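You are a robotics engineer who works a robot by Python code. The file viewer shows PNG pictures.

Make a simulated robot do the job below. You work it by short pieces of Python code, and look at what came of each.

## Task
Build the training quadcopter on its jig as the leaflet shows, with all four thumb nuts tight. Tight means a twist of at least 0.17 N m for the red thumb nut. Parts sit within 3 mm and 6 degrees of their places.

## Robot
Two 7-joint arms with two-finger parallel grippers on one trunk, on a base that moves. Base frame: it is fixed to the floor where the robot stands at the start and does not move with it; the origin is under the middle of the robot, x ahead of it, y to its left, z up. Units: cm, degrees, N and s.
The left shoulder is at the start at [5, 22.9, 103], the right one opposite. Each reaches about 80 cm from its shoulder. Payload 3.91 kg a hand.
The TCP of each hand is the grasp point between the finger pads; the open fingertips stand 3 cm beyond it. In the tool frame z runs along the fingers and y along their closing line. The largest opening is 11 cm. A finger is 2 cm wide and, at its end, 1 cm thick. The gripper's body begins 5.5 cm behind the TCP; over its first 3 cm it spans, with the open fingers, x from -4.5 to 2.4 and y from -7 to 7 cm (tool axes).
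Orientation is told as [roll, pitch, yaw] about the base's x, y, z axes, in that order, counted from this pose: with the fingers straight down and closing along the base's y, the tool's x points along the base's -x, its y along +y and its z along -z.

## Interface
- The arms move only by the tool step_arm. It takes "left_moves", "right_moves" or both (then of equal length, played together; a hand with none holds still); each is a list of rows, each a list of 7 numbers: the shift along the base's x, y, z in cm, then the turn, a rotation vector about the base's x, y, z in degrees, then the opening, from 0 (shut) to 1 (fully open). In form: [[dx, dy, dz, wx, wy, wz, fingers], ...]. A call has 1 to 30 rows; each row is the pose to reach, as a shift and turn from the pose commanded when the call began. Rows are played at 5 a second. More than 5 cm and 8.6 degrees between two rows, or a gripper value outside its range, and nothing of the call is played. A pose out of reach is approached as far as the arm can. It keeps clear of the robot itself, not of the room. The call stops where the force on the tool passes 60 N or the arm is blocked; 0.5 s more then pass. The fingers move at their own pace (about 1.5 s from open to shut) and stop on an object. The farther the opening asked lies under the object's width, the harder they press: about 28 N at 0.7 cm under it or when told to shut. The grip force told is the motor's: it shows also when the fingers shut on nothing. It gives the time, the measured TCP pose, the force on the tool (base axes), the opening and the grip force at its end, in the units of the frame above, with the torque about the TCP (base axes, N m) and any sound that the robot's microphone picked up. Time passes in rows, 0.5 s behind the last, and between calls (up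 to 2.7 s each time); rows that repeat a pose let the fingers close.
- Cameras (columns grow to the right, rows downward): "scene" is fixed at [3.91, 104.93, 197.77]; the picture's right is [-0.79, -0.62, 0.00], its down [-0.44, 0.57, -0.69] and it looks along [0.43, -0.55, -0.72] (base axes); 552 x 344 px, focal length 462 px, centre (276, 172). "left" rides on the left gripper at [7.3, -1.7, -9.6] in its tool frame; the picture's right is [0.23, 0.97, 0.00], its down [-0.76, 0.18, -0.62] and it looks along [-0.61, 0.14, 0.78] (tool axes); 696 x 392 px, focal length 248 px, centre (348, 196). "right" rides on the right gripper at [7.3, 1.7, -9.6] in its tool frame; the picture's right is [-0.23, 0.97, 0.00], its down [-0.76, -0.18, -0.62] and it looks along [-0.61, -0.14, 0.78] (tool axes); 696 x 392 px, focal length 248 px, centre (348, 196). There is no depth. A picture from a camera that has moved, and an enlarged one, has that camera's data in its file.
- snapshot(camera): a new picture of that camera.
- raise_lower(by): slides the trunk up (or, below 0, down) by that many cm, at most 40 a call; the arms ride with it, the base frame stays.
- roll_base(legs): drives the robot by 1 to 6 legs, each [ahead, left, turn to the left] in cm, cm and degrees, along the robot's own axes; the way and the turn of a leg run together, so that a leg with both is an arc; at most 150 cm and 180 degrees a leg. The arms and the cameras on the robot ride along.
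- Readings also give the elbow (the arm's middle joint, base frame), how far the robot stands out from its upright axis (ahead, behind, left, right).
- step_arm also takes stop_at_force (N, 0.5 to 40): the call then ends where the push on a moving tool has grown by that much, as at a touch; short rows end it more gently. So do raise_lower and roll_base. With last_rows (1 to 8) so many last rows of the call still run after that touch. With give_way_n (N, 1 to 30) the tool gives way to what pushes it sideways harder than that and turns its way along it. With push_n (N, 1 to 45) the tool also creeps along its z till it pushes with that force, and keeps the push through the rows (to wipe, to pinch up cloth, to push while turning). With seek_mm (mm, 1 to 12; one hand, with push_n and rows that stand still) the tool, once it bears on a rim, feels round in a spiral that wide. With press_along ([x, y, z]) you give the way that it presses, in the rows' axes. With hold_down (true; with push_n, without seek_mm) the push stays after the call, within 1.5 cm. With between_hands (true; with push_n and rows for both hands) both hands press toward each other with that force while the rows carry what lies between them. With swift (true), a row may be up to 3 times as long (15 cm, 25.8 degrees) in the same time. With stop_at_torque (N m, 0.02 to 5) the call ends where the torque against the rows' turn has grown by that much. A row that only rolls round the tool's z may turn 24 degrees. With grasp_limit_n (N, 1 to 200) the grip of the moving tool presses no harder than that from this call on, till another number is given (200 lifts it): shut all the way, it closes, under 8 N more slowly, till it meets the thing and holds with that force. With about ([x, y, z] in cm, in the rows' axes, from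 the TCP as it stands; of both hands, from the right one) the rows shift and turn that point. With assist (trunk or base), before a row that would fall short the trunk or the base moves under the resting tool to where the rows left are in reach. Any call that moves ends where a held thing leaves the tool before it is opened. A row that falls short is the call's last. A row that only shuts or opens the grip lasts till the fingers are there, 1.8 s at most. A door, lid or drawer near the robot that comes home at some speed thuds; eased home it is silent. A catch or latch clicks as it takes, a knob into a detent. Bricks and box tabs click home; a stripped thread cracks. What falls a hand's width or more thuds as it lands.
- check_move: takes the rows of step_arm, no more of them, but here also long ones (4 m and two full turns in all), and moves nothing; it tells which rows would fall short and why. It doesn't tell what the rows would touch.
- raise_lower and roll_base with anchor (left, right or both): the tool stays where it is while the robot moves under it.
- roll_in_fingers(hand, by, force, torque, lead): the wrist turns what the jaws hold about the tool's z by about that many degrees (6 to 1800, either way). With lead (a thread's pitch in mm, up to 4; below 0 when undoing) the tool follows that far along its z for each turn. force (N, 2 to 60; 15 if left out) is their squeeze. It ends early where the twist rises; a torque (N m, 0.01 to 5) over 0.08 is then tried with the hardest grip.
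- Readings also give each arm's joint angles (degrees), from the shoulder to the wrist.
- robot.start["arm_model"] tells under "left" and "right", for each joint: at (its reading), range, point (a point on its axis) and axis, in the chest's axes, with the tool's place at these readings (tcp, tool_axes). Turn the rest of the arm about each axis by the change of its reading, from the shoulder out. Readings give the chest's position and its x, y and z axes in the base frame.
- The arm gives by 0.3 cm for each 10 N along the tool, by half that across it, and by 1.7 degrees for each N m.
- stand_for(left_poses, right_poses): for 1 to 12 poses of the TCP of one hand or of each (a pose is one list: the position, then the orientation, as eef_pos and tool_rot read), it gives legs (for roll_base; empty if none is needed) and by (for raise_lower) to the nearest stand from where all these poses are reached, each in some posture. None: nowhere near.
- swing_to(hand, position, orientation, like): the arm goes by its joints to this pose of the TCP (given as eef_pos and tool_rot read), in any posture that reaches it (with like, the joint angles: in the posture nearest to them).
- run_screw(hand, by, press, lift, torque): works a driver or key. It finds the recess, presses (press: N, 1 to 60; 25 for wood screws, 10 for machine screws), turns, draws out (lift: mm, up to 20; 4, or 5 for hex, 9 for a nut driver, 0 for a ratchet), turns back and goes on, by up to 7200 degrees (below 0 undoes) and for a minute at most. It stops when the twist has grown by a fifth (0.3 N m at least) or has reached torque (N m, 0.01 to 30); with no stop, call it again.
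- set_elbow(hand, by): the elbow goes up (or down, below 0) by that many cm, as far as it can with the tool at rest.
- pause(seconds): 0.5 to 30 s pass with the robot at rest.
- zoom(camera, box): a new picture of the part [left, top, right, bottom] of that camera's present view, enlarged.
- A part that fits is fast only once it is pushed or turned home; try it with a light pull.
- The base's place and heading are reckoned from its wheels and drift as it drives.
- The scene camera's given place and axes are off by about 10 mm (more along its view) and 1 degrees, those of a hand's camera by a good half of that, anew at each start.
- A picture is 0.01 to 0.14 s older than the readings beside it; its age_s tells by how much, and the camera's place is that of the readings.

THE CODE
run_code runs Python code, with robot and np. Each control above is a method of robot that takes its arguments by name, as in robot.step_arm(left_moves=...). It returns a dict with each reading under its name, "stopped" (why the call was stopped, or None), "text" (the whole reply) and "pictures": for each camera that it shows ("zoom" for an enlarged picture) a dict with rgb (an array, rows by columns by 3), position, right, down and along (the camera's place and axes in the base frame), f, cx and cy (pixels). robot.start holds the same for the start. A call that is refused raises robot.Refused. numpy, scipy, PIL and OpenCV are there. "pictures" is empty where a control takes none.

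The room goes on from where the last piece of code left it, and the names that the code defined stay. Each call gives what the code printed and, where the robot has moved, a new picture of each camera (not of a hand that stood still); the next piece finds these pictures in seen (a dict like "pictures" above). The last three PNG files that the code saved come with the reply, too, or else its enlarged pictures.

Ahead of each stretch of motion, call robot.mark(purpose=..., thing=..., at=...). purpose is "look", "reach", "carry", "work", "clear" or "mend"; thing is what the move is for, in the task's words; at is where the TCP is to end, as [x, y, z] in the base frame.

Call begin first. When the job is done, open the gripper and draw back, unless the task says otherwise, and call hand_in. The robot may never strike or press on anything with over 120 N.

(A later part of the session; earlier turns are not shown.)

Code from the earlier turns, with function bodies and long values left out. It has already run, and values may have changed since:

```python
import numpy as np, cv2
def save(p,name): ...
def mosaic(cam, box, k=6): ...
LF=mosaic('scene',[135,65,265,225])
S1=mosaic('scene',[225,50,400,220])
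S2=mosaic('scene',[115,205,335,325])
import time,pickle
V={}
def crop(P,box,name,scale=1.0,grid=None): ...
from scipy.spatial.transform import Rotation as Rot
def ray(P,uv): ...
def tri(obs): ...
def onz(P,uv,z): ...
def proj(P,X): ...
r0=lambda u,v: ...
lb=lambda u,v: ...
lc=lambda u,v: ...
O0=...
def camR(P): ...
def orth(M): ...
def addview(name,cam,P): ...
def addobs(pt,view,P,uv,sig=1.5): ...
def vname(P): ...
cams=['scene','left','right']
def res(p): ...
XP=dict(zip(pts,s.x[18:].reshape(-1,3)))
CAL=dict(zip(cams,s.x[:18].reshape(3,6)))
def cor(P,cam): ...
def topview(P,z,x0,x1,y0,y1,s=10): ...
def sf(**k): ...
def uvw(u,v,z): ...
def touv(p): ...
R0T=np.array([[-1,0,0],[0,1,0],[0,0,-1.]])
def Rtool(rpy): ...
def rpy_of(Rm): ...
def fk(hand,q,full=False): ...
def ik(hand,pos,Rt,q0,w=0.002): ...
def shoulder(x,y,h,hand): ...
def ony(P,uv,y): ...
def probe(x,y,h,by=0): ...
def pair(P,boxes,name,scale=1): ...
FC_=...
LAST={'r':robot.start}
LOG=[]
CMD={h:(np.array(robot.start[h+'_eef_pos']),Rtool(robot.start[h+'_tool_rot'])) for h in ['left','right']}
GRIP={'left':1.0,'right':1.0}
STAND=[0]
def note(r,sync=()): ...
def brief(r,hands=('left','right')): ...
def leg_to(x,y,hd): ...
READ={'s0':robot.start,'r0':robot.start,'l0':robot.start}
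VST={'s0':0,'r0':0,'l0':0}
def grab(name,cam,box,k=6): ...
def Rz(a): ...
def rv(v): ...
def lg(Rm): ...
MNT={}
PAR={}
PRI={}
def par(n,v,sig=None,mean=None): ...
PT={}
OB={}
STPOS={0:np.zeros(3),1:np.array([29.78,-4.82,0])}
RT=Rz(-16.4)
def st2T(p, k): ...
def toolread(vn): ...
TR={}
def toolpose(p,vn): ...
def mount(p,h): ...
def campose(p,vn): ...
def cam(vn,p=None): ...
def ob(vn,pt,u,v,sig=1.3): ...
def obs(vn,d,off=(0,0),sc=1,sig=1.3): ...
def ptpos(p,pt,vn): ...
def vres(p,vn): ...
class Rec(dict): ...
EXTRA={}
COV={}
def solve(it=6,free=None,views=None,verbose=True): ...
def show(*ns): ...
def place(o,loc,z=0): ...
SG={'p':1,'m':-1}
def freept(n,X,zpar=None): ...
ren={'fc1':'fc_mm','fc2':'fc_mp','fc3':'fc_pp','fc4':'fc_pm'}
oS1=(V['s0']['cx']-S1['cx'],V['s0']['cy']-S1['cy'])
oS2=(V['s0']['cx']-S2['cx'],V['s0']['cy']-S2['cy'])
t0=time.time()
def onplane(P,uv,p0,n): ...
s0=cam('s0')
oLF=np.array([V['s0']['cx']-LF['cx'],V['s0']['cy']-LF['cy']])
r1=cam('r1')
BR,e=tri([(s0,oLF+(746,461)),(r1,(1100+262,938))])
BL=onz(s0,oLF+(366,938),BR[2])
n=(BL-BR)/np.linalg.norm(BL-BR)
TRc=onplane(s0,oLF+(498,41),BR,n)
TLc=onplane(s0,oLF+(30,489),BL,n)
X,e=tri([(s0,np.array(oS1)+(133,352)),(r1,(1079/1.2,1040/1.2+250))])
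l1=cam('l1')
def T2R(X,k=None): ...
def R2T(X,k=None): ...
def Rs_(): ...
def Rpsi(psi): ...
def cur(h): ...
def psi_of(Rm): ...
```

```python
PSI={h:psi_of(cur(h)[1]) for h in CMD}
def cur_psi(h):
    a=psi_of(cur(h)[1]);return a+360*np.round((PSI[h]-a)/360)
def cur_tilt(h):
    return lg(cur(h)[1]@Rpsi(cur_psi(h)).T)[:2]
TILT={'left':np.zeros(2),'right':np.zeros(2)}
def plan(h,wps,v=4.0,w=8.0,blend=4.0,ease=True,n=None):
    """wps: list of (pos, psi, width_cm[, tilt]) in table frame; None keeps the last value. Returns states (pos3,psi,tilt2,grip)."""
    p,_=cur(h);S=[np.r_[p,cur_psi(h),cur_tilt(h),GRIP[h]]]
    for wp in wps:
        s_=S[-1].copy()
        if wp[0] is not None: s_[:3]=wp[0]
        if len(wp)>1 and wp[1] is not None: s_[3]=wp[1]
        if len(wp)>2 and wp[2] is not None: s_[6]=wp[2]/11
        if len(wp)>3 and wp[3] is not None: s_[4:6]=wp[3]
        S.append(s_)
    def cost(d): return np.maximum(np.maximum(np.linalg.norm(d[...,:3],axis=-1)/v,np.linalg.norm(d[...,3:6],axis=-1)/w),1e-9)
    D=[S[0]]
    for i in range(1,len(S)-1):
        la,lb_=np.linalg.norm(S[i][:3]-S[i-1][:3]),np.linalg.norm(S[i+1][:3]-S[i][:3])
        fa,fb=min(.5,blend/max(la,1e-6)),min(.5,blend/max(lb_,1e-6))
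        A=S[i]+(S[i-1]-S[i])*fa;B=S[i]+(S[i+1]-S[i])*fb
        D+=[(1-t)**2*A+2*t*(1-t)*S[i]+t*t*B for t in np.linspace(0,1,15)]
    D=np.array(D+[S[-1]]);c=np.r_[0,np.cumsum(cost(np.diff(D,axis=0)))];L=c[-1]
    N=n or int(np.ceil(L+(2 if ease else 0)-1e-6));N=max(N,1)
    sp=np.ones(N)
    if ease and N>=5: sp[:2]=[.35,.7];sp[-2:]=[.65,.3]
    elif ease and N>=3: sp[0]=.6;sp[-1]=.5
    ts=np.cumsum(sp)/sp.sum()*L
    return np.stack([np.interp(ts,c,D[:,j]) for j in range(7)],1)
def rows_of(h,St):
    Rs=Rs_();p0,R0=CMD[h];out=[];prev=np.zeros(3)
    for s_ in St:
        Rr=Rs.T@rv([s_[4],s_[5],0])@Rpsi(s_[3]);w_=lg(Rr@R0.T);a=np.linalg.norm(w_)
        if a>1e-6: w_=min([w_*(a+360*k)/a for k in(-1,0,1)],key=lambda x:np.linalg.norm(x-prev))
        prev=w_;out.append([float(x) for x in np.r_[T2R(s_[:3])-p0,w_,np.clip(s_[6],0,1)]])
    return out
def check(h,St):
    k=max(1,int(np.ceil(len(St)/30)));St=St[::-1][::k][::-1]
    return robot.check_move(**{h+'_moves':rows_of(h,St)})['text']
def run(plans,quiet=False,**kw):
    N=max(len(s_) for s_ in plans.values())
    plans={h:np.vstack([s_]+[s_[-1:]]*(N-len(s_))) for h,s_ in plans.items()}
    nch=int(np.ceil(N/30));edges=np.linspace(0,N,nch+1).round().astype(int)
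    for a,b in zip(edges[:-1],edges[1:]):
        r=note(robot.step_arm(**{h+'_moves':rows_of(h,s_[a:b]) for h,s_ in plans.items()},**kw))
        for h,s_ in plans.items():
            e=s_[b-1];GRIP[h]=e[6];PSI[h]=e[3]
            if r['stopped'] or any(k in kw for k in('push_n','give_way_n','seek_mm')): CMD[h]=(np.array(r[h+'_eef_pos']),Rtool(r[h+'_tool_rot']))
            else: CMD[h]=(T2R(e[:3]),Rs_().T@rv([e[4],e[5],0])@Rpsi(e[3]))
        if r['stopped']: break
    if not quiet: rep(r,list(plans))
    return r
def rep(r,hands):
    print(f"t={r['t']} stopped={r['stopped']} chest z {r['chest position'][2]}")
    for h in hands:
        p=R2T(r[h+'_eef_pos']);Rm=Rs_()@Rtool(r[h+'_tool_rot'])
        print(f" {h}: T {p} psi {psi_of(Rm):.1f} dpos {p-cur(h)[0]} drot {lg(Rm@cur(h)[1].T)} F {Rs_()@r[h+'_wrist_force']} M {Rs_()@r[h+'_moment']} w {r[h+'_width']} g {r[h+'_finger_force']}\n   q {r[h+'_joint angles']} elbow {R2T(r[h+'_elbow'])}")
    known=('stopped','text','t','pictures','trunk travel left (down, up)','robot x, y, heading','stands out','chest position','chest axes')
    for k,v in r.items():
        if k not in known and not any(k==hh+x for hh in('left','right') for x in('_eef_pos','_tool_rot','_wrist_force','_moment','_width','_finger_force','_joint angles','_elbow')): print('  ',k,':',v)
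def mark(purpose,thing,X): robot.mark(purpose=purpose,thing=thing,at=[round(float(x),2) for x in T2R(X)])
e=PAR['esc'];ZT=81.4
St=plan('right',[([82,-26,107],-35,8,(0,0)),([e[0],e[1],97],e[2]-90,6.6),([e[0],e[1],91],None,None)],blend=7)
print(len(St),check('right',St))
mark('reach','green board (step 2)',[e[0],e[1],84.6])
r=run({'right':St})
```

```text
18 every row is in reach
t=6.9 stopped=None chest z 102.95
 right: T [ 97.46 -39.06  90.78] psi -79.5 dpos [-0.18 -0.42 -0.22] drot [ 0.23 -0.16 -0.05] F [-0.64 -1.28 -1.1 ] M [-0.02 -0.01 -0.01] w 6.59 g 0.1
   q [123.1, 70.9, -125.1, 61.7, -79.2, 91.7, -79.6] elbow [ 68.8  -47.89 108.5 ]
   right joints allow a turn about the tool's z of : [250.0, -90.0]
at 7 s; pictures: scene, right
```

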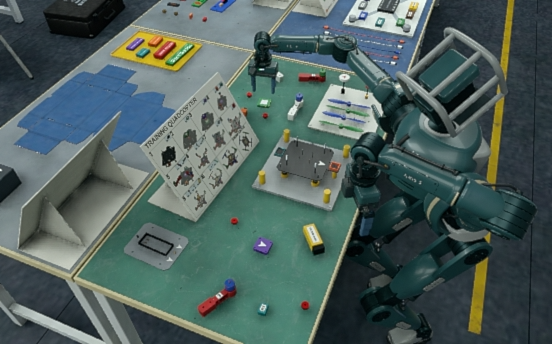

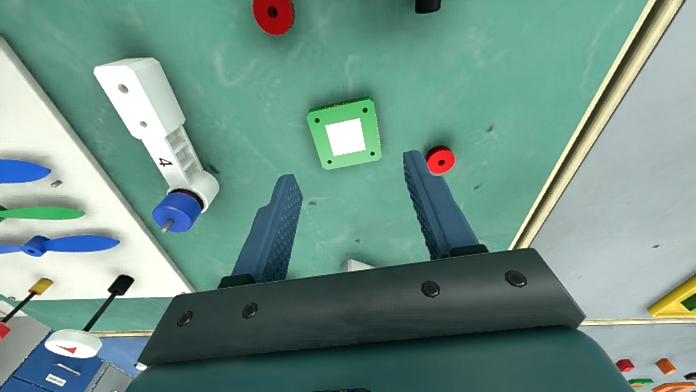

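```python
from scipy.ndimage import map_coordinates,gaussian_filter
def uvof(vn,X):
    return proj(cam(vn),X)
def edge_fit(vn,cont,rng=12,pol=0,sig=0.9,chan=None):
    """cont: closed or open list of image points (N,2) with normals (N,2); find the image shift with the strongest edges"""
    pts,nrm=cont;im=V[vn]['rgb']
    l,t=np.floor(pts.min(0)-rng-8).astype(int);r_,b=np.ceil(pts.max(0)+rng+8).astype(int)
    l,t=max(l,0),max(t,0);sub=np.asarray(im[t:b,l:r_],float)
    if sub.shape[0]<8 or sub.shape[1]<8: return None,0
    sub=255*(sub/255)**0.7
    gx=np.stack([gaussian_filter(sub[...,c],sig,order=(0,1)) for c in range(3)],-1);gy=np.stack([gaussian_filter(sub[...,c],sig,order=(1,0)) for c in range(3)],-1)
    def score(offs):
        q=pts[None]+offs[:,None]-[l+.5,t+.5];co=[q[...,1],q[...,0]]
        d=np.stack([map_coordinates(gx[...,c],co,order=1)*nrm[:,0]+map_coordinates(gy[...,c],co,order=1)*nrm[:,1] for c in range(3)],-1)
        e=np.linalg.norm(d,axis=-1)
        if pol: e=e*(d.sum(-1)*pol>0)
        return (e**0.7).mean(1)
    g=np.arange(-rng,rng+.01,1.);offs=np.stack(np.meshgrid(g,g),-1).reshape(-1,2);o=offs[np.argmax(score(offs))]
    g=np.arange(-1,1.01,.1);offs=o+np.stack(np.meshgrid(g,g),-1).reshape(-1,2);sc=score(offs)
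    return offs[np.argmax(sc)],sc.max()
def circ(vn,X,r,n=48,arc=None):
    a=np.linspace(0,2*np.pi,n,endpoint=False);Q=cam(vn)
    p=proj(Q,X+r*np.stack([np.cos(a),np.sin(a),0*a],1));tg=np.roll(p,-1,0)-np.roll(p,1,0)
    nr=np.stack([tg[:,1],-tg[:,0]],1);nr/=np.linalg.norm(nr,axis=1)[:,None]
    if ((p-p.mean(0))*nr).sum()<0: nr=-nr
    return p,nr
def find_circ(vn,X,radii,rng=12,pol=0):
    best=None
    for r in radii:
        o,s_=edge_fit(vn,circ(vn,X,r),rng,pol)
        if o is not None and (best is None or s_>best[1]): best=(o,s_,r)
    return None if best is None else (uvof(vn,X)+best[0],best[2],best[1],best[0])
def sheet(vn,items,name='a.png',half=40,sc=3,cols=6):
    tiles=[]
    for lab,uv,cont in items:
        l,t=int(uv[0]-half),int(uv[1]-half)
        M=np.array([[1/sc,0,l+.5/sc-.5],[0,1/sc,t+.5/sc-.5]])
        im=cv2.warpAffine(np.asarray(V[vn]['rgb']),M,(2*half*sc,2*half*sc),flags=cv2.INTER_CUBIC|cv2.WARP_INVERSE_MAP)
        im=(255*(im/255.)**0.75).astype(np.uint8)
        c=((np.asarray(uv)-[l,t])*sc-.5).round().astype(int)
        cv2.drawMarker(im,tuple(int(x) for x in c),(255,0,255),cv2.MARKER_CROSS,7,1)
        if cont is not None:
            for q in cont[::2]: cv2.circle(im,tuple(int(x) for x in ((q-[l,t])*sc-.5).round()),0,(0,255,255),1)
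        cv2.putText(im,lab,(3,14),0,0.5,(255,255,0),1);tiles.append(im)
    cols=min(cols,len(tiles))
    while len(tiles)%cols: tiles.append(np.zeros_like(tiles[0]))
    save(np.vstack([np.hstack(tiles[i:i+cols]) for i in range(0,len(tiles),cols)]),name)
def auto(vn,spec,rng=12,name='a.png',sig=0.8,half=40,sc=3,pre=(0,0)):
    items=[]
    for pt,(radii,pol) in spec.items():
        X=ptpos(PAR,pt,vn) if (cam(vn) is not None) else None
        f=find_circ(vn,X,radii,rng,pol)
        if f is None: print(pt,'not in view');continue
        uv,r,s_,o=f;ob(vn,pt,*uv,sig);print(f'{pt} r={r:.3f} s={s_:.1f} off={o}',end=' | ')
        items.append((pt,uv,circ(vn,X,r)[0]+o))
    print()
    if items and name: sheet(vn,items,name,half,sc)
grab('r2','right',[30,0,500,262])
rr=lambda a,b,n=7:np.linspace(a,b,n)
auto('r2',{**{f'esc_{a}{b}':(rr(.14,.22),1) for a in 'pm' for b in 'pm'},'nutC':(rr(.2,.3),1),'nutD':(rr(.2,.3),1),'arm4h1':(rr(.24,.34),1),'arm4h2':(rr(.19,.3),1),'arm4shaft':(rr(.1,.2),-1)},rng=40,half=50,sc=2)
crop(V['r2'],[1300,0,2700,1300],'b.png',0.8)
```

```text
esc_pp r=0.193 s=17.5 off=[-27.5  33.1] | esc_pm r=0.193 s=21.4 off=[-25.8  25.2] | esc_mp r=0.193 s=16.7 off=[-21.5  30.3] | esc_mm r=0.193 s=20.6 off=[-21.2  23.1] | nutC r=0.200 s=3.3 off=[-34.2  24.2] | nutD r=0.283 s=15.5 off=[-38.5  21.1] | arm4h1 r=0.290 s=7.3 off=[-41.   29.1] | arm4h2 r=0.245 s=10.9 off=[-39.6  26. ] | arm4shaft r=0.100 s=6.5 off=[-36.3  13.3] |
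at 7 s; pictures: a.png, b.png
```

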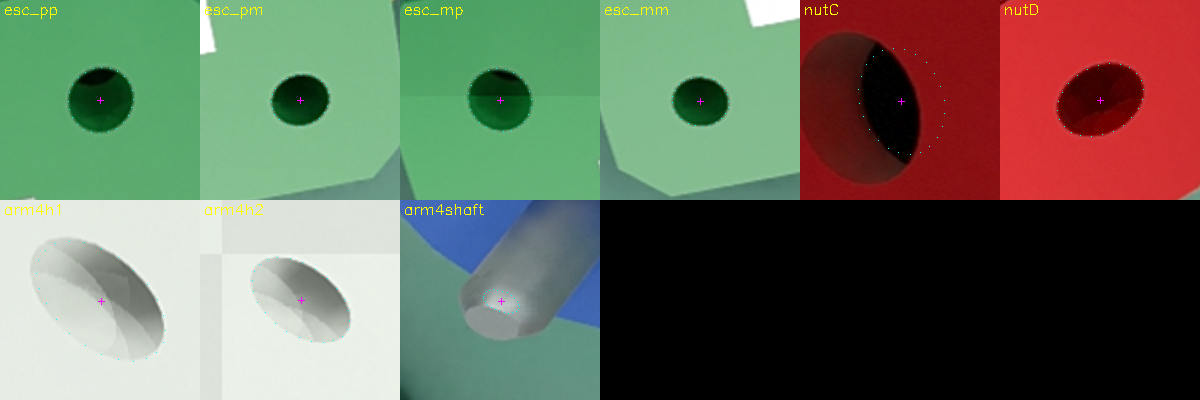

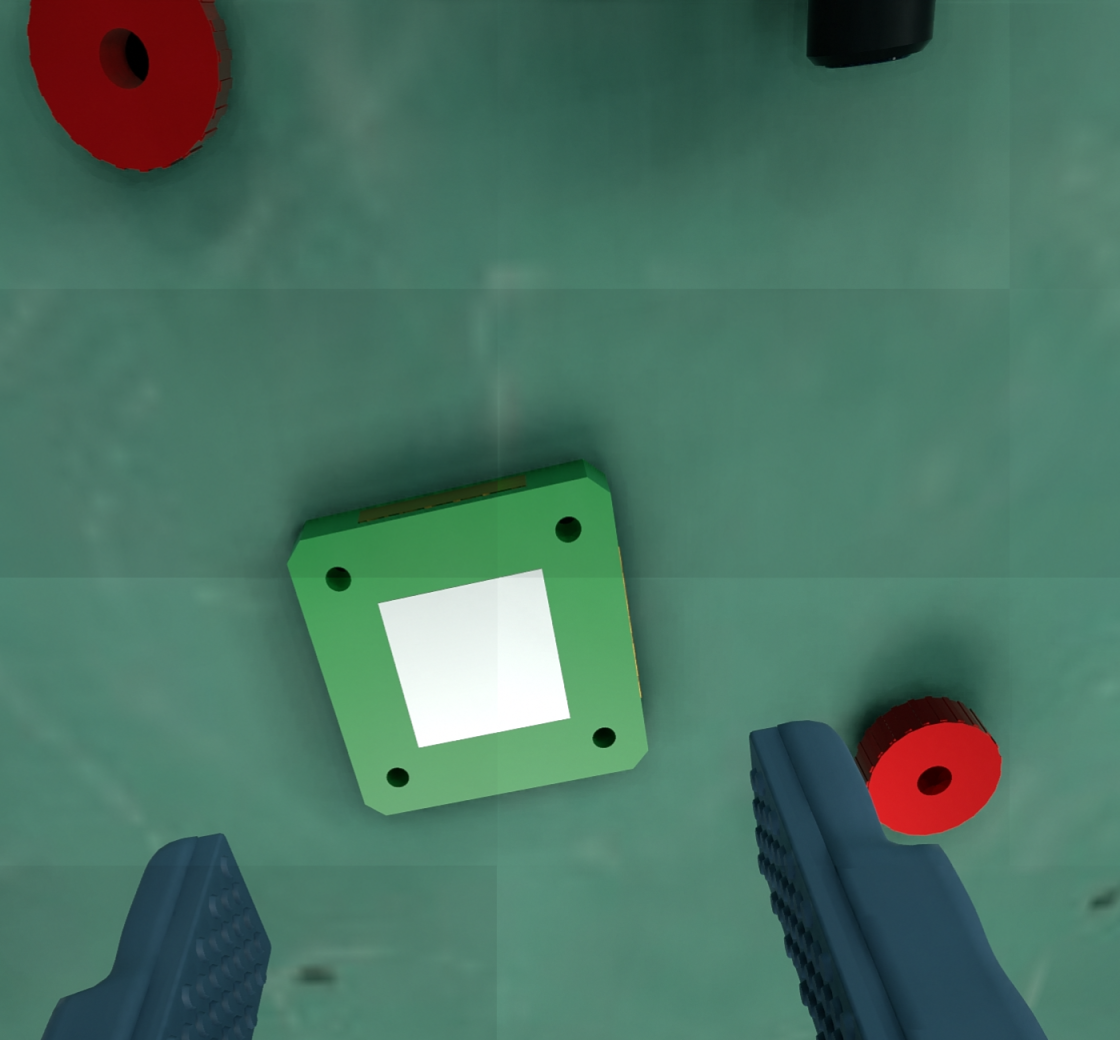

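```python
for k in ('nutC','arm4h1','arm4shaft'): OB['r2'].pop(k)
def fingers(vn,d,off=(0,0),sc=1,sig=2.5):
    w=READ[vn][V[vn]['cam']+'_width']
    for (sx,sy),(u,v) in d.items():
        n=f'T:f{vn}{sx}{sy}';PT[n]=lambda p,sx=sx,sy=sy,w=w:np.array([sx*p['fing'][0],sy*(p['fing'][1]-(10.99-w)/2),2.97])
        ob(vn,n,off[0]+u/sc,off[1]+v/sc,sig)
fingers('r2',{(1,-1):(223,833),(-1,-1):(271,949),(1,1):(751,732)},(1300,0),0.8)
solve(8)
auto('r2',{'nutC':(rr(.25,.3),1),'arm4h1':(rr(.26,.32),1),'arm4shaft':(rr(.1,.16),-1)},rng=10,half=50,sc=2)
solve(8)
show('cal_scene','cal_left','cal_right','st1','frame','fz','stud','pin','stk','plate','esc','z_esc','fc','z_fc','z_arm','armL','z_shaft','z_nut','fing','v_r0','v_r1','v_r2')
r1=cam('r1');l1=cam('l1');s0=cam('s0');r2=cam('r2')
print('table spot',tri([(r1,(2400+497/.9,50+652/.9)),(l1,(1250+406,400+651))]))
print('table spot',tri([(r1,(402/1.2,250+578/1.2)),(s0,np.array(oS1)+(324,275)),(r2,(1300+314/.8,974/.8))]))
for uv in [(301,540),(583,476),(610,493),(648,750),(633,769),(386,816),(364,803),(288,563)]:
    X=onz(r2,(1300+uv[0]/.8,uv[1]/.8),PAR['z_esc'][0]);print(Rz(-PAR['esc'][2])@(X-np.r_[PAR['esc'][:2],0]))
print(toolpose(PAR,'r2')[0],cur('right')[0])
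```

```text
r1 41 rms 0.35 []
l1 12 rms 0.53 []
r2 9 rms 0.27 []
nutC r=0.292 s=8.1 off=[-7.3 -6.4] | arm4h1 r=0.300 s=9.4 off=[-0.4 -1. ] | arm4shaft r=0.100 s=6.5 off=[ 0.  -8.4] | 
r1 41 rms 0.45 []
l1 12 rms 0.54 []
r2 12 rms 0.39 []
cal_scene [-0.976, -0.023, 0.387, 0.415, -0.839, -0.188] +- [0.265, 0.173, 0.197, 0.061, 0.089, 0.081]
cal_left [-0.344, 0.455, -0.309, 0.372, 0.235, -0.062] +- [0.026, 0.033, 0.08, 0.097, 0.075, 0.072]
cal_right [-0.288, -0.689, -1.024, 0.1, 0.721, -0.347] +- [0.025, 0.024, 0.082, 0.075, 0.075, 0.068]
st1 [0.186, -0.157, 1.781] +- [0.093, 0.083, 0.084]
frame [68.714, -8.445, 0.26] +- [0.094, 0.067, 0.093]
fz [87.849] +- [0.098]
stud [5.01, 4.544] +- [0.01, 0.026]
pin [6.616, 1.637] +- [0.011, 0.02]
stk [1.81, 2.333] +- [0.005, 0.03]
plate [7.992, 8.0, 1.192] +- [0.016, 0.016, 0.013]
esc [97.295, -38.688, 10.415] +- [0.116, 0.116, 0.161]
z_esc [82.799] +- [0.102]
fc [69.713, 26.309, -1.926] +- [0.114, 0.073, 0.307]
z_fc [83.071] +- [0.099]
z_arm [84.516] +- [0.094]
armL [8.934] +- [0.02]
z_shaft [87.921] +- [0.092]
z_nut [83.27] +- [0.098]
fing [0.966, 5.59] +- [0.011, 0.026]
v_r0 [-0.015, 0.002, 0.023, -0.008, 0.006, 0.012] +- [0.044, 0.044, 0.042, 0.063, 0.067, 0.067]
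v_r1 [-0.028, -0.005, -0.059, 0.05, 0.057, -0.01] +- [0.04, 0.043, 0.034, 0.064, 0.065, 0.059]
v_r2 [0.023, 0.009, 0.022, -0.033, 0.05, 0.008] +- [0.048, 0.048, 0.038, 0.077, 0.074, 0.066]
table spot (array([66.75, 29.04, 81.91]), [0.0, 0.0])
table spot (array([ 93.68, -45.9 ,  81.95]), [0.06, 0.07, 0.02])
[-2.19  2.52 82.8 ]
[ 2.16  2.55 82.8 ]
[ 2.51  2.22 82.8 ]
[ 2.51 -2.21 82.8 ]
[ 2.21 -2.52 82.8 ]
[-2.22 -2.53 82.8 ]
[-2.53 -2.18 82.8 ]
[-2.49  2.22 82.8 ]
[ 97.5  -38.94  90.81] [ 97.6  -38.52  91.  ]
at 7 s; pictures: a.png
```

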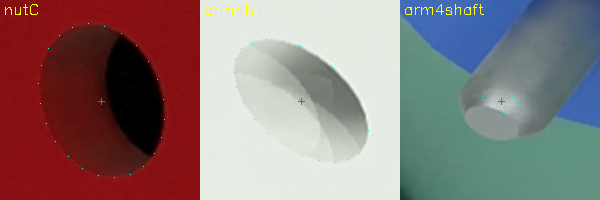

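```python
uv=OB['r2']['arm4shaft'][0]+[-5,10.5];ob('r2','arm4shaft',*uv,2)
freept('spot1',(66.75,29.04,81.9),'z_tab');freept('spot2',(93.7,-45.9,81.9),'z_tab')
ob('r1','spot1',2400+497/.9,50+652/.9,2);ob('l1','spot1',1250+406,400+651,2)
ob('r1','spot2',402/1.2,250+578/1.2,3);ob('s0','spot2',*(np.array(oS1)+(324,275)),2);ob('r2','spot2',1300+314/.8,974/.8,4)
solve(8)
show('cal_left','cal_right','frame','fz','esc','z_esc','z_fc','z_arm','z_nut','z_tab','fing')
r=robot.snapshot(camera='right');print(r['text']);print(r['pictures']['right']['position'],V['r2']['position'],seen['right']['position'])
print(LOG[-1]['text'])
```

```text
r1 43 rms 0.36 []
l1 13 rms 0.52 []
r2 13 rms 0.29 []
cal_left [-0.341, 0.467, -0.302, 0.42, 0.228, -0.092] +- [0.026, 0.033, 0.08, 0.097, 0.075, 0.072]
cal_right [-0.302, -0.678, -1.005, 0.146, 0.771, -0.355] +- [0.025, 0.024, 0.082, 0.075, 0.075, 0.068]
frame [68.673, -8.426, 0.279] +- [0.094, 0.067, 0.093]
fz [87.885] +- [0.098]
esc [97.239, -38.645, 10.405] +- [0.116, 0.116, 0.161]
z_esc [82.822] +- [0.102]
z_fc [83.094] +- [0.099]
z_arm [84.504] +- [0.094]
z_nut [83.294] +- [0.098]
z_tab [81.937] +- [0.129]
fing [0.965, 5.586] +- [0.011, 0.026]
taken
[102.56  -4.68 100.39] [102.56  -4.68 100.39] [102.56  -4.68 100.39]
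t: 6.9
left_eef_pos: [36.36, 36.58, 110.93]
left_tool_rot: [0.0, 0.1, 48.0]
left_wrist_force: [0.6, -0.2, 0.9]
left_moment: [-0.02, -0.02, 0.03]
left_width: 10.99
left_finger_force: 0.1
left_joint angles: [-14.5, 138.8, 45.0, 105.2, 140.9, -94.2, 43.5]
left_elbow: [6.72, 33.09, 125.93]
right_eef_pos: [104.08, -12.01, 90.78]
right_tool_rot: [0.2, 0.2, -64.8]
right_wrist_force: [-0.3, -1.4, -1.1]
right_moment: [-0.02, -0.02, -0.01]
right_width: 6.59
right_finger_force: 0.1
right_joint angles: [123.1, 70.9, -125.1, 61.7, -79.2, 91.7, -79.6]
right_elbow: [78.59, -27.8, 108.5]
right joints allow a turn about the tool's z of: [250.0, -90.0]
trunk travel left (down, up): [-25.0, 25.3]
robot x, y, heading: [29.74, -5.01, 47.7]
stands out: [51.1, 29.5, 49.7, 64.7]
chest position: [29.85, -4.78, 102.95]
chest axes: [[0.6689, 0.7433, 0.0], [-0.7433, 0.6689, 0.0], [0.0, 0.0, 1.0]]
at 7 s; pictures: none, as the robot has not moved
```

```python
def resync(vn):
    h=V[vn]['cam'];t,Rt=toolpose(PAR,vn);CMD[h]=(T2R(t),Rs_().T@Rt)
def hold(h,width,n=1):
    St=plan(h,[(None,None,width)],n=1);return np.vstack([St]*n)
def withgrip(St,width,n=1):
    e=St[-1].copy();e[6]=width/11;return np.vstack([St]+[e]*n)
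resync('r2');e=PAR['esc'].copy();ZT=PAR['z_tab'][0]
St=plan('right',[([e[0],e[1],88.5],e[2]-90,None,(0,0)),([e[0],e[1],ZT+3.2],None,None)],v=1.2,blend=1)
r=run({'right':St},stop_at_force=6)
if not r['stopped']:
    r=run({'right':hold('right',4.1,2)})
grab('r3','right',[220,60,480,250]);save(V['r3'],'a.png')
```

```text
t=9.7 stopped=None chest z 102.98
 right: T [ 97.37 -38.39  85.22] psi -79.6 dpos [0.14 0.25 0.08] drot [-0.25  0.26 -0.05] F [-0.27 -0.24 -0.7 ] M [-0.    0.02 -0.01] w 6.59 g 0.0
   q [114.5, 72.0, -122.9, 63.8, -79.3, 85.1, -77.9] elbow [ 69.07 -47.81 106.33]
   right joints allow a turn about the tool's z of : [250.0, -90.0]
t=10.7 stopped=None chest z 102.98
 right: T [ 97.36 -38.4   85.23] psi -79.6 dpos [0.12 0.25 0.09] drot [-0.25  0.26 -0.05] F [-0.45  0.64 -0.1 ] M [ 0.    0.   -0.02] w 4.97 g 23.9
   q [114.5, 72.1, -122.9, 63.7, -79.3, 85.1, -77.9] elbow [ 69.07 -47.81 106.33]
   left_mean force : [0.14, -0.14, -0.22]
   right_mean force : [-0.27, -0.1, 0.01]
   right joints allow a turn about the tool's z of : [250.0, -90.0]
at 11 s; pictures: scene, right, a.png
```

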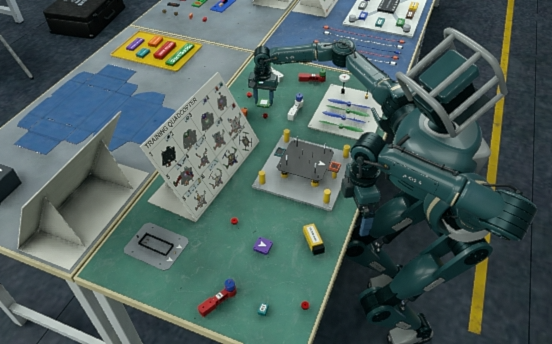

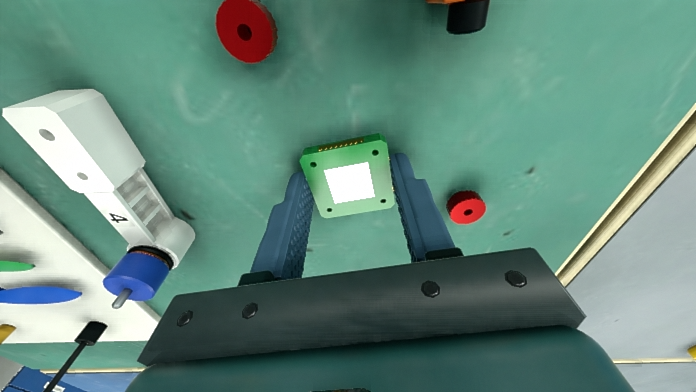

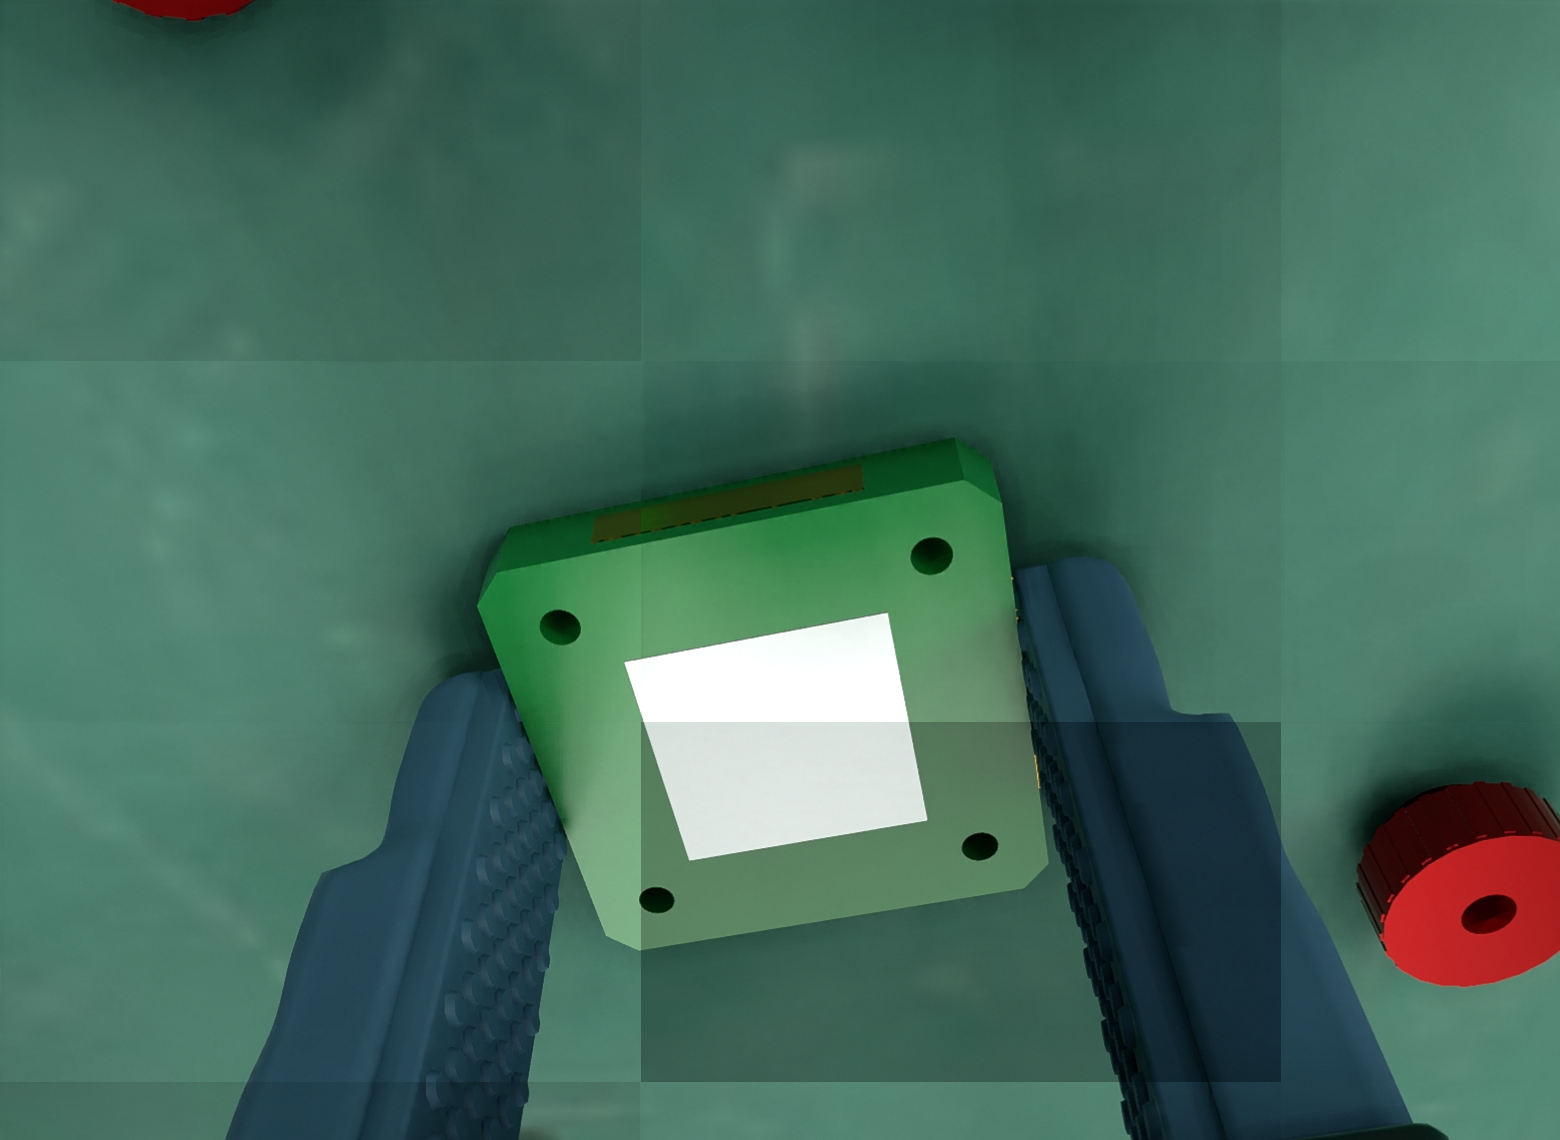

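```python
def resync_read(h):
    r=LOG[-1];CMD[h]=(np.array(r[h+'_eef_pos']),Rtool(r[h+'_tool_rot']))
HELD={}
def hpose(p,n):
    t0_,R0_=HELD[n];d=p['h_'+n];return t0_+d[:3],rv(d[3:])@R0_
def held(n,vn,X,yaw,pts,sig=(.3,.3,.08,.25,.25,2.)):
    """part with origin X, yaw (level, table frame) at view vn becomes fixed in the tool"""
    cam(vn);t,Rt=toolpose(PAR,vn);HELD[n]=(Rt.T@(np.asarray(X,float)-t),Rt.T@Rz(yaw))
    PAR.pop('h_'+n,None);par('h_'+n,np.zeros(6),sig)
    for k,f in pts.items():
        PT[f'T:{n}_{k}']=lambda p,f=f:(lambda tr:tr[0]+tr[1]@np.asarray(f(p) if callable(f) else f,float))(hpose(p,n))
def part_at(n,vn,p=None):
    p=p or PAR;t,Rt=toolpose(p,vn);a,B=hpose(p,n);return t+Rt@a,Rt@B
def tool_for(n,X,yaw,psi_near):
    a,B=hpose(PAR,n);Rt=Rz(yaw)@B.T;ps=psi_of(Rt);ps+=360*np.round((psi_near-ps)/360)
    return np.asarray(X,float)-Rt@a,ps,lg(Rt@Rpsi(ps).T)[:2]
def forget(n):
    for vn in OB:
        for k in [k for k in OB[vn] if k.startswith(f'T:{n}_')]: OB[vn].pop(k)
STK={a+b:(lambda p,su=SG[a],sv=SG[b]:(su*p['stk'][0],sv*p['stk'][0],0)) for a in 'pm' for b in 'pm'}
grab('r3','right',[20,0,560,320])
held('esc','r3',np.r_[PAR['esc'][:2],PAR['z_esc']],PAR['esc'][2],STK,(.4,.4,.08,.25,.25,2))
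auto('r3',{**{f'T:esc_{k}':([.193],1) for k in STK},'nutC':([.29],1),'nutD':([.29],1),'arm4h1':([.3],1),'arm4h2':([.245],1)},rng=35,half=50,sc=2)
solve(6);show('h_esc','v_r3','v_r2','cal_right','z_tab','fz')
print(hpose(PAR,'esc')[0],part_at('esc','r3')[0],lg(part_at('esc','r3')[1]),toolpose(PAR,'r3')[0])
r3=cam('r3');o3=np.array([200*6,60*6]);top=onz(r3,o3+(963,480),part_at('esc','r3')[0][2])
print([ (z,proj(r3,top-[0,0,z])-o3) for z in (.7,.8,.9,1.)])
```

```text
T:esc_pp r=0.193 s=18.5 off=[18.1 -4.7] | T:esc_pm r=0.193 s=21.5 off=[14.6 -3.8] | T:esc_mp r=0.193 s=16.5 off=[17.2 -5.6] | T:esc_mm r=0.193 s=22.5 off=[14.1 -4.6] | nutC r=0.290 s=5.6 off=[ 6.9 -3.8] | nutD r=0.290 s=15.4 off=[ 4.  -2.4] | arm4h1 r=0.300 s=8.2 off=[ 7.6 -3.7] | arm4h2 r=0.245 s=9.9 off=[ 7.  -3.5] | 
l1 13 rms 0.52 []
r2 13 rms 0.28 []
r3 8 rms 0.08 []
h_esc [0.005, 0.167, 0.022, -0.023, -0.004, 0.157] +- [0.039, 0.013, 0.057, 0.191, 0.186, 0.134]
v_r3 [-0.02, -0.016, 0.014, -0.008, 0.017, -0.003] +- [0.035, 0.035, 0.031, 0.077, 0.059, 0.054]
v_r2 [0.028, 0.02, -0.027, 0.012, -0.018, 0.011] +- [0.035, 0.035, 0.032, 0.076, 0.066, 0.054]
cal_right [-0.303, -0.677, -1.008, 0.146, 0.775, -0.367] +- [0.024, 0.023, 0.062, 0.072, 0.071, 0.063]
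z_tab [81.931] +- [0.11]
fz [87.881] +- [0.075]
[-0.17 -0.    2.4 ] [ 97.37 -38.62  82.81] [-0.   -0.01 10.24] [ 97.35 -38.44  85.21]
[(0.7, array([955.02, 446.43])), (0.8, array([953.93, 441.85])), (0.9, array([952.85, 437.32])), (1.0, array([951.78, 432.84]))]
at 11 s; pictures: a.png
```

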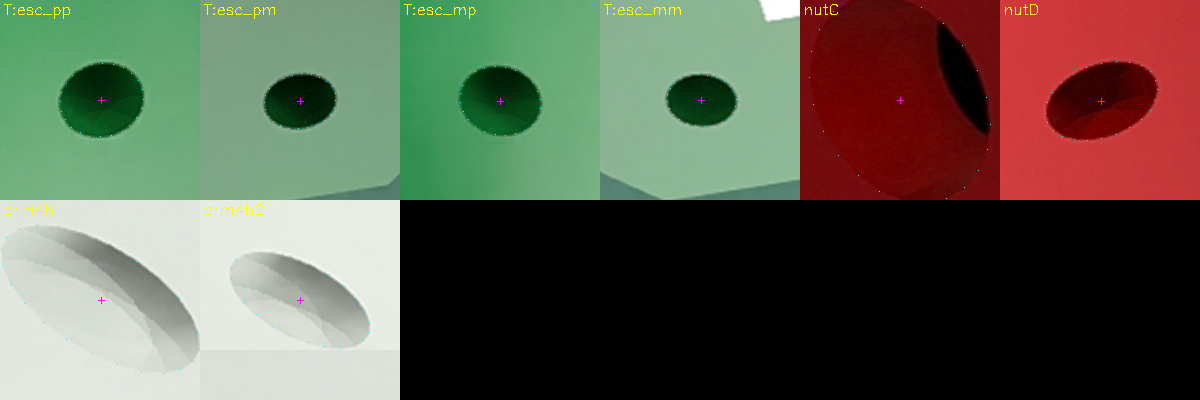

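```python
t,Rt=toolpose(PAR,'r3');resync('r3')
def fr(loc): return place(PAR['frame'],loc,PAR['fz'][0])
Xh,ps,tl=tool_for('esc',fr((0,0,2.33+2.4+.9)),PAR['frame'][2],-90)
p0=cur('right')[0]
St=plan('right',[(p0+[0,0,7],None,None),([86,-27,99],None,None),(Xh+[0,0,3],ps,None,tl),(Xh,None,None)],v=3.2,blend=4)
print(len(St),check('right',St))
mark('carry','green board (step 2)',Xh-[0,0,4.7])
r=run({'right':St})
grab('r4','right',[100,0,600,290]);save(cv2.resize(V['r4']['rgb'],None,fx=.5,fy=.5,interpolation=cv2.INTER_AREA),'b.png')
```

```text
19 every row is in reach
t=15.0 stopped=None chest z 102.98
 right: T [68.68 -8.04 95.91] psi -89.5 dpos [-0.01  0.2  -0.  ] drot [ 0.17 -0.28  0.16] F [ 0.74 -1.12 -0.3 ] M [ 0.01  0.03 -0.02] w 4.97 g 23.8
   q [127.9, 48.5, -110.7, 118.5, -64.5, 86.4, 7.4] elbow [ 71.26 -37.96 115.84]
   right joints allow a turn about the tool's z of : [180.0, -180.0]
at 15 s; pictures: scene, right, b.png
```

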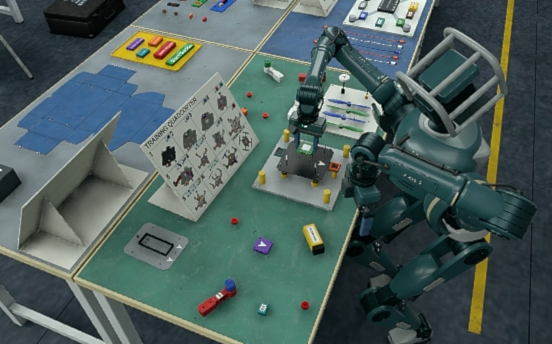

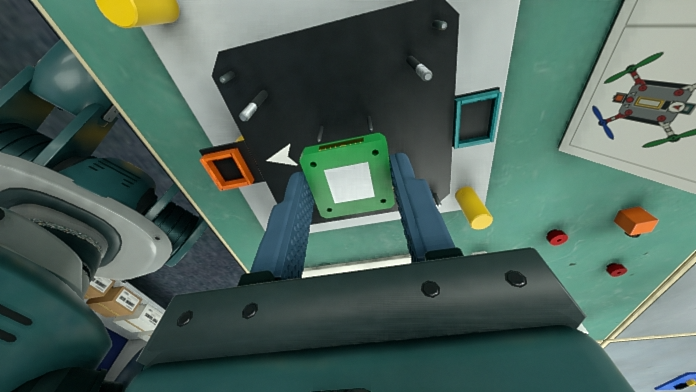

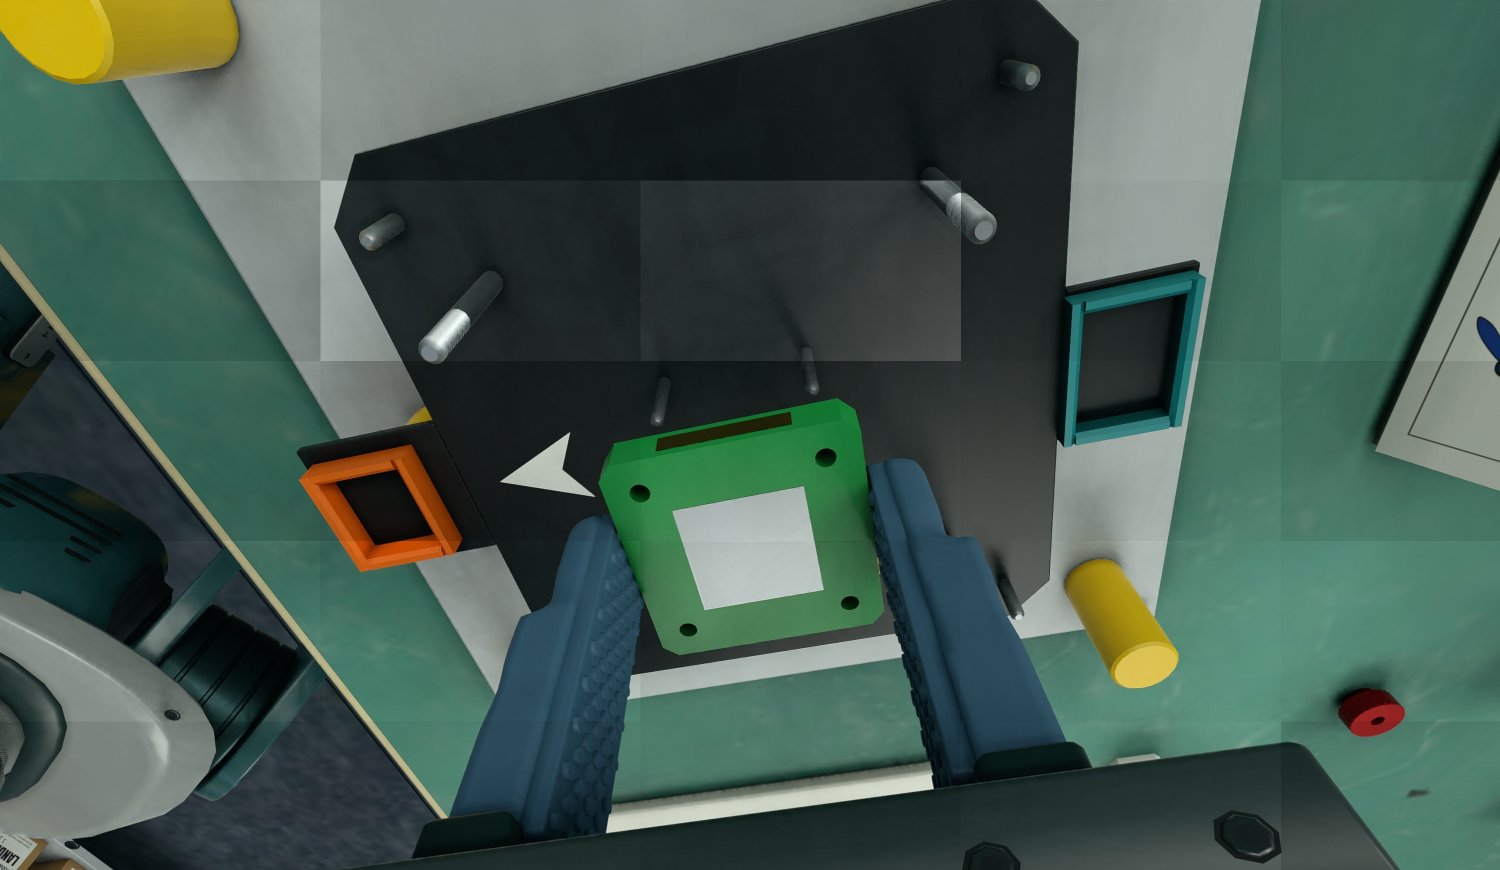

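```python
def segs(vn,pairs,step=2.):
    Q=cam(vn);P_=[];N_=[]
    for A,B in pairs:
        a,b=proj(Q,A),proj(Q,B);L=np.linalg.norm(b-a);t=np.linspace(0,1,max(3,int(L/step)))[:,None]
        P_.append(a+(b-a)*t);N_.append(np.tile(np.array([(b-a)[1],-(b-a)[0]])/L,(len(t),1)))
    return np.vstack(P_),np.vstack(N_)
NB={'ar_t':('ar_p','ar_m'),'ar_p':('ar_t','ar_n'),'ar_m':('ar_t','ar_n'),'ar_n':('ar_p','ar_m')}
for a in 'pm':
    for b in 'pm':
        o={'p':'m','m':'p'}
        NB[f'cu_{a}{b}']=(f'cv_{a}{b}',f'cu_{a}{o[b]}');NB[f'cv_{a}{b}']=(f'cu_{a}{b}',f'cv_{o[a]}{b}')
RAD={'stud':([.13,.14,.15,.16],-1),'pin':([.09,.1,.11,.12],-1),'stk':([.04,.05,.06],-1),'post':([1.0,1.02,1.04,1.06,1.08],0),'nut':([.29],1)}
def auto2(vn,pts,rng=12,name='a.png',half=40,sc=2,cols=7,spec=None,sig=0.8,quiet=False):
    items=[];cam(vn);out=[]
    for pt in pts:
        X=ptpos(PAR,pt,vn);uv0=uvof(vn,X);H,W=V[vn]['rgb'].shape[:2]
        if not(0<uv0[0]<W and 0<uv0[1]<H): out.append(pt+' outside');continue
        if pt in NB:
            prs=[]
            for nb in NB[pt]:
                d=ptpos(PAR,nb,vn)-X;L=np.linalg.norm(d);prs.append((X+d/L*.03,X+d/L*min(.9,L*.8)))
            c=segs(vn,prs);o,s_=edge_fit(vn,c,rng);cont=c[0]+o;r=0;sg=1.5 if pt[:3] in('cu_','cv_') else sig
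        else:
            radii,pol=(spec or {}).get(pt) or next(v for k,v in RAD.items() if pt.startswith(k))
            _,r,s_,o=find_circ(vn,X,radii,rng,pol);cont=circ(vn,X,r)[0]+o;sg=sig*(1.5 if pt.startswith('post') else 1)
        ob(vn,pt,*(uv0+o),sg);items.append((pt,uv0+o,cont));out.append(f'{pt} r{r:.2f} s{s_:.0f} [{o[0]:.1f},{o[1]:.1f}]')
    if not quiet: print(' | '.join(out))
    if items and name: sheet(vn,items,name,half,sc,cols)
RAD['T:esc']=([.193],1)
auto2('r4',['ar_t','ar_p','ar_m','ar_n','cv_pp','cu_mp','nutC']+[f'T:esc_{k}' for k in STK],rng=25,name=None)
solve(4,verbose=0)
auto2('r4',['ar_t','ar_p','ar_m','ar_n','cu_pp','cu_mp','cu_pm','stud_pp','stud_mp','pin_pp','pin_mp','pin_pm','stk_pp','stk_mp','post_pm','nutC']+[f'T:esc_{k}' for k in STK],rng=7)
solve(6);show('h_esc','v_r4','cal_right','frame','fz','stud','pin','stk')
def offset(n,vn,X,yaw):
    p,B=part_at(n,vn);d=p-X;a=lg(B@Rz(yaw).T);print(f'{n} minus target: {np.round(d,3)} rot {np.round(a,2)}');return d,a
offset('esc','r4',fr((0,0,.9)),PAR['frame'][2]);print(toolpose(PAR,'r4')[0]-cur('right')[0])
```

```text
ar_t r0.00 s25 [1.2,-1.2] | ar_p r0.00 s25 [1.9,-0.9] | ar_m r0.00 s24 [2.0,-1.3] | ar_n r0.00 s24 [1.8,-1.4] | cv_pp outside | cu_mp r0.00 s22 [4.9,-2.4] | nutC r0.29 s14 [1.2,0.2] | T:esc_pp r0.19 s15 [-0.1,-0.4] | T:esc_pm r0.19 s18 [-0.0,-0.4] | T:esc_mp r0.19 s16 [-0.2,-0.5] | T:esc_mm r0.19 s19 [-0.1,-0.4]
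ar_t r0.00 s25 [-0.4,-0.0] | ar_p r0.00 s25 [-0.1,0.3] | ar_m r0.00 s24 [0.3,0.1] | ar_n r0.00 s24 [-0.2,-0.2] | cu_pp r0.00 s18 [2.0,0.6] | cu_mp r0.00 s22 [1.1,-0.7] | cu_pm r0.00 s18 [0.6,-0.1] | stud_pp r0.15 s11 [-1.6,1.0] | stud_mp r0.15 s8 [1.1,-0.9] | pin_pp r0.10 s11 [-0.7,1.5] | pin_mp r0.12 s6 [-0.5,-2.6] | pin_pm r0.10 s14 [-1.5,-1.0] | stk_pp r0.06 s8 [-0.0,-1.7] | stk_mp r0.04 s10 [2.7,-6.5] | post_pm r1.00 s10 [-0.0,0.8] | nutC r0.29 s14 [-0.0,-0.0] | T:esc_pp r0.19 s15 [-0.1,-0.1] | T:esc_pm r0.19 s18 [-0.0,-0.2] | T:esc_mp r0.19 s16 [-0.1,-0.2] | T:esc_mm r0.19 s19 [-0.1,-0.2]
r2 13 rms 0.29 []
r3 8 rms 0.16 []
r4 20 rms 1.06 [('stk_mp', [-2.8, 4.7])]
h_esc [0.008, 0.168, 0.021, -0.024, 0.007, 0.161] +- [0.033, 0.012, 0.05, 0.161, 0.156, 0.104]
v_r4 [-0.015, -0.004, 0.023, 0.015, 0.029, 0.036] +- [0.03, 0.036, 0.03, 0.062, 0.055, 0.05]
cal_right [-0.297, -0.678, -1.0, 0.144, 0.757, -0.372] +- [0.02, 0.02, 0.052, 0.059, 0.058, 0.055]
frame [68.683, -8.428, 0.261] +- [0.072, 0.061, 0.086]
fz [87.878] +- [0.06]
stud [5.003, 4.523] +- [0.007, 0.017]
pin [6.609, 1.617] +- [0.009, 0.013]
stk [1.802, 2.265] +- [0.004, 0.018]
esc minus target: [0.01 0.13 4.68] rot [ 0.31 -0.25  0.24]
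[ 0.    0.11 -0.05]
at 15 s; pictures: a.png
```

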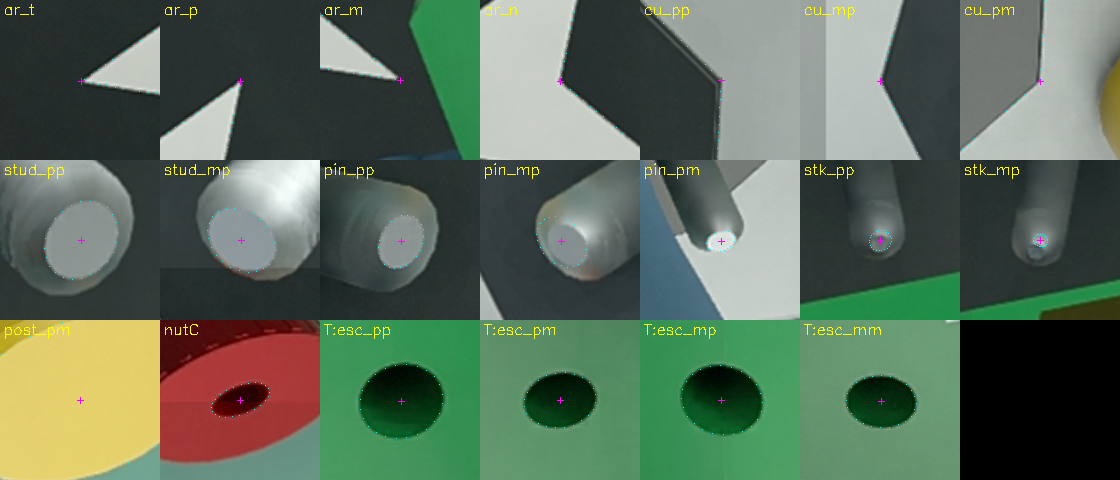

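```python
OB['r4'].pop('stk_mp');OB['r4'].pop('pin_mp');solve(4,verbose=0)
RAD.update({'stud':([.15],0),'pin':([.1],0),'stk':([.05],0),'post':([1.0],0)})
Xh,ps,tl=tool_for('esc',fr((0,0,2.3+.35+.9)),PAR['frame'][2],-90)
r=run({'right':plan('right',[(Xh,ps,None,tl)],v=.6)})
grab('r5','right',[150,0,520,250])
auto2('r5',['ar_t','ar_p','ar_m','ar_n','cu_mp','stud_pp','stud_mp','pin_pp','pin_mp']+[f'T:esc_{k}' for k in STK],rng=16)
solve(5);offset('esc','r5',fr((0,0,.9)),PAR['frame'][2]);print(toolpose(PAR,'r5')[0]-cur('right')[0])
```

```text
t=16.5 stopped=None chest z 102.98
 right: T [68.52 -7.9  93.68] psi -89.3 dpos [-0.17  0.34 -0.16] drot [ 0.18 -0.18  0.28] F [ 0.07 -0.12  0.  ] M [ 0.   -0.02  0.01] w 4.97 g 23.9
   q [125.5, 48.5, -111.8, 120.0, -67.2, 84.0, 8.6] elbow [ 71.44 -37.66 115.25]
   right joints allow a turn about the tool's z of : [180.0, -180.0]
ar_t r0.00 s25 [-8.8,2.4] | ar_p r0.00 s24 [-9.3,2.8] | ar_m r0.00 s9 [-10.0,1.9] | ar_n r0.00 s19 [-9.3,2.2] | cu_mp r0.00 s21 [-8.5,2.5] | stud_pp r0.15 s8 [-17.0,3.2] | stud_mp r0.15 s9 [-12.9,2.0] | pin_pp r0.10 s10 [-16.9,4.4] | pin_mp r0.10 s6 [-10.1,3.2] | T:esc_pp r0.19 s15 [-0.1,-0.2] | T:esc_pm r0.19 s18 [-0.0,-0.2] | T:esc_mp r0.19 s15 [-0.1,-0.3] | T:esc_mm r0.19 s19 [-0.1,-0.2]
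r3 8 rms 0.23 []
r4 18 rms 0.36 []
r5 13 rms 0.32 []
esc minus target: [-0.12  0.25  2.52] rot [ 0.3  -0.21  0.28]
[-0.16  0.23 -0.13]
at 17 s; pictures: scene, right, a.png
```

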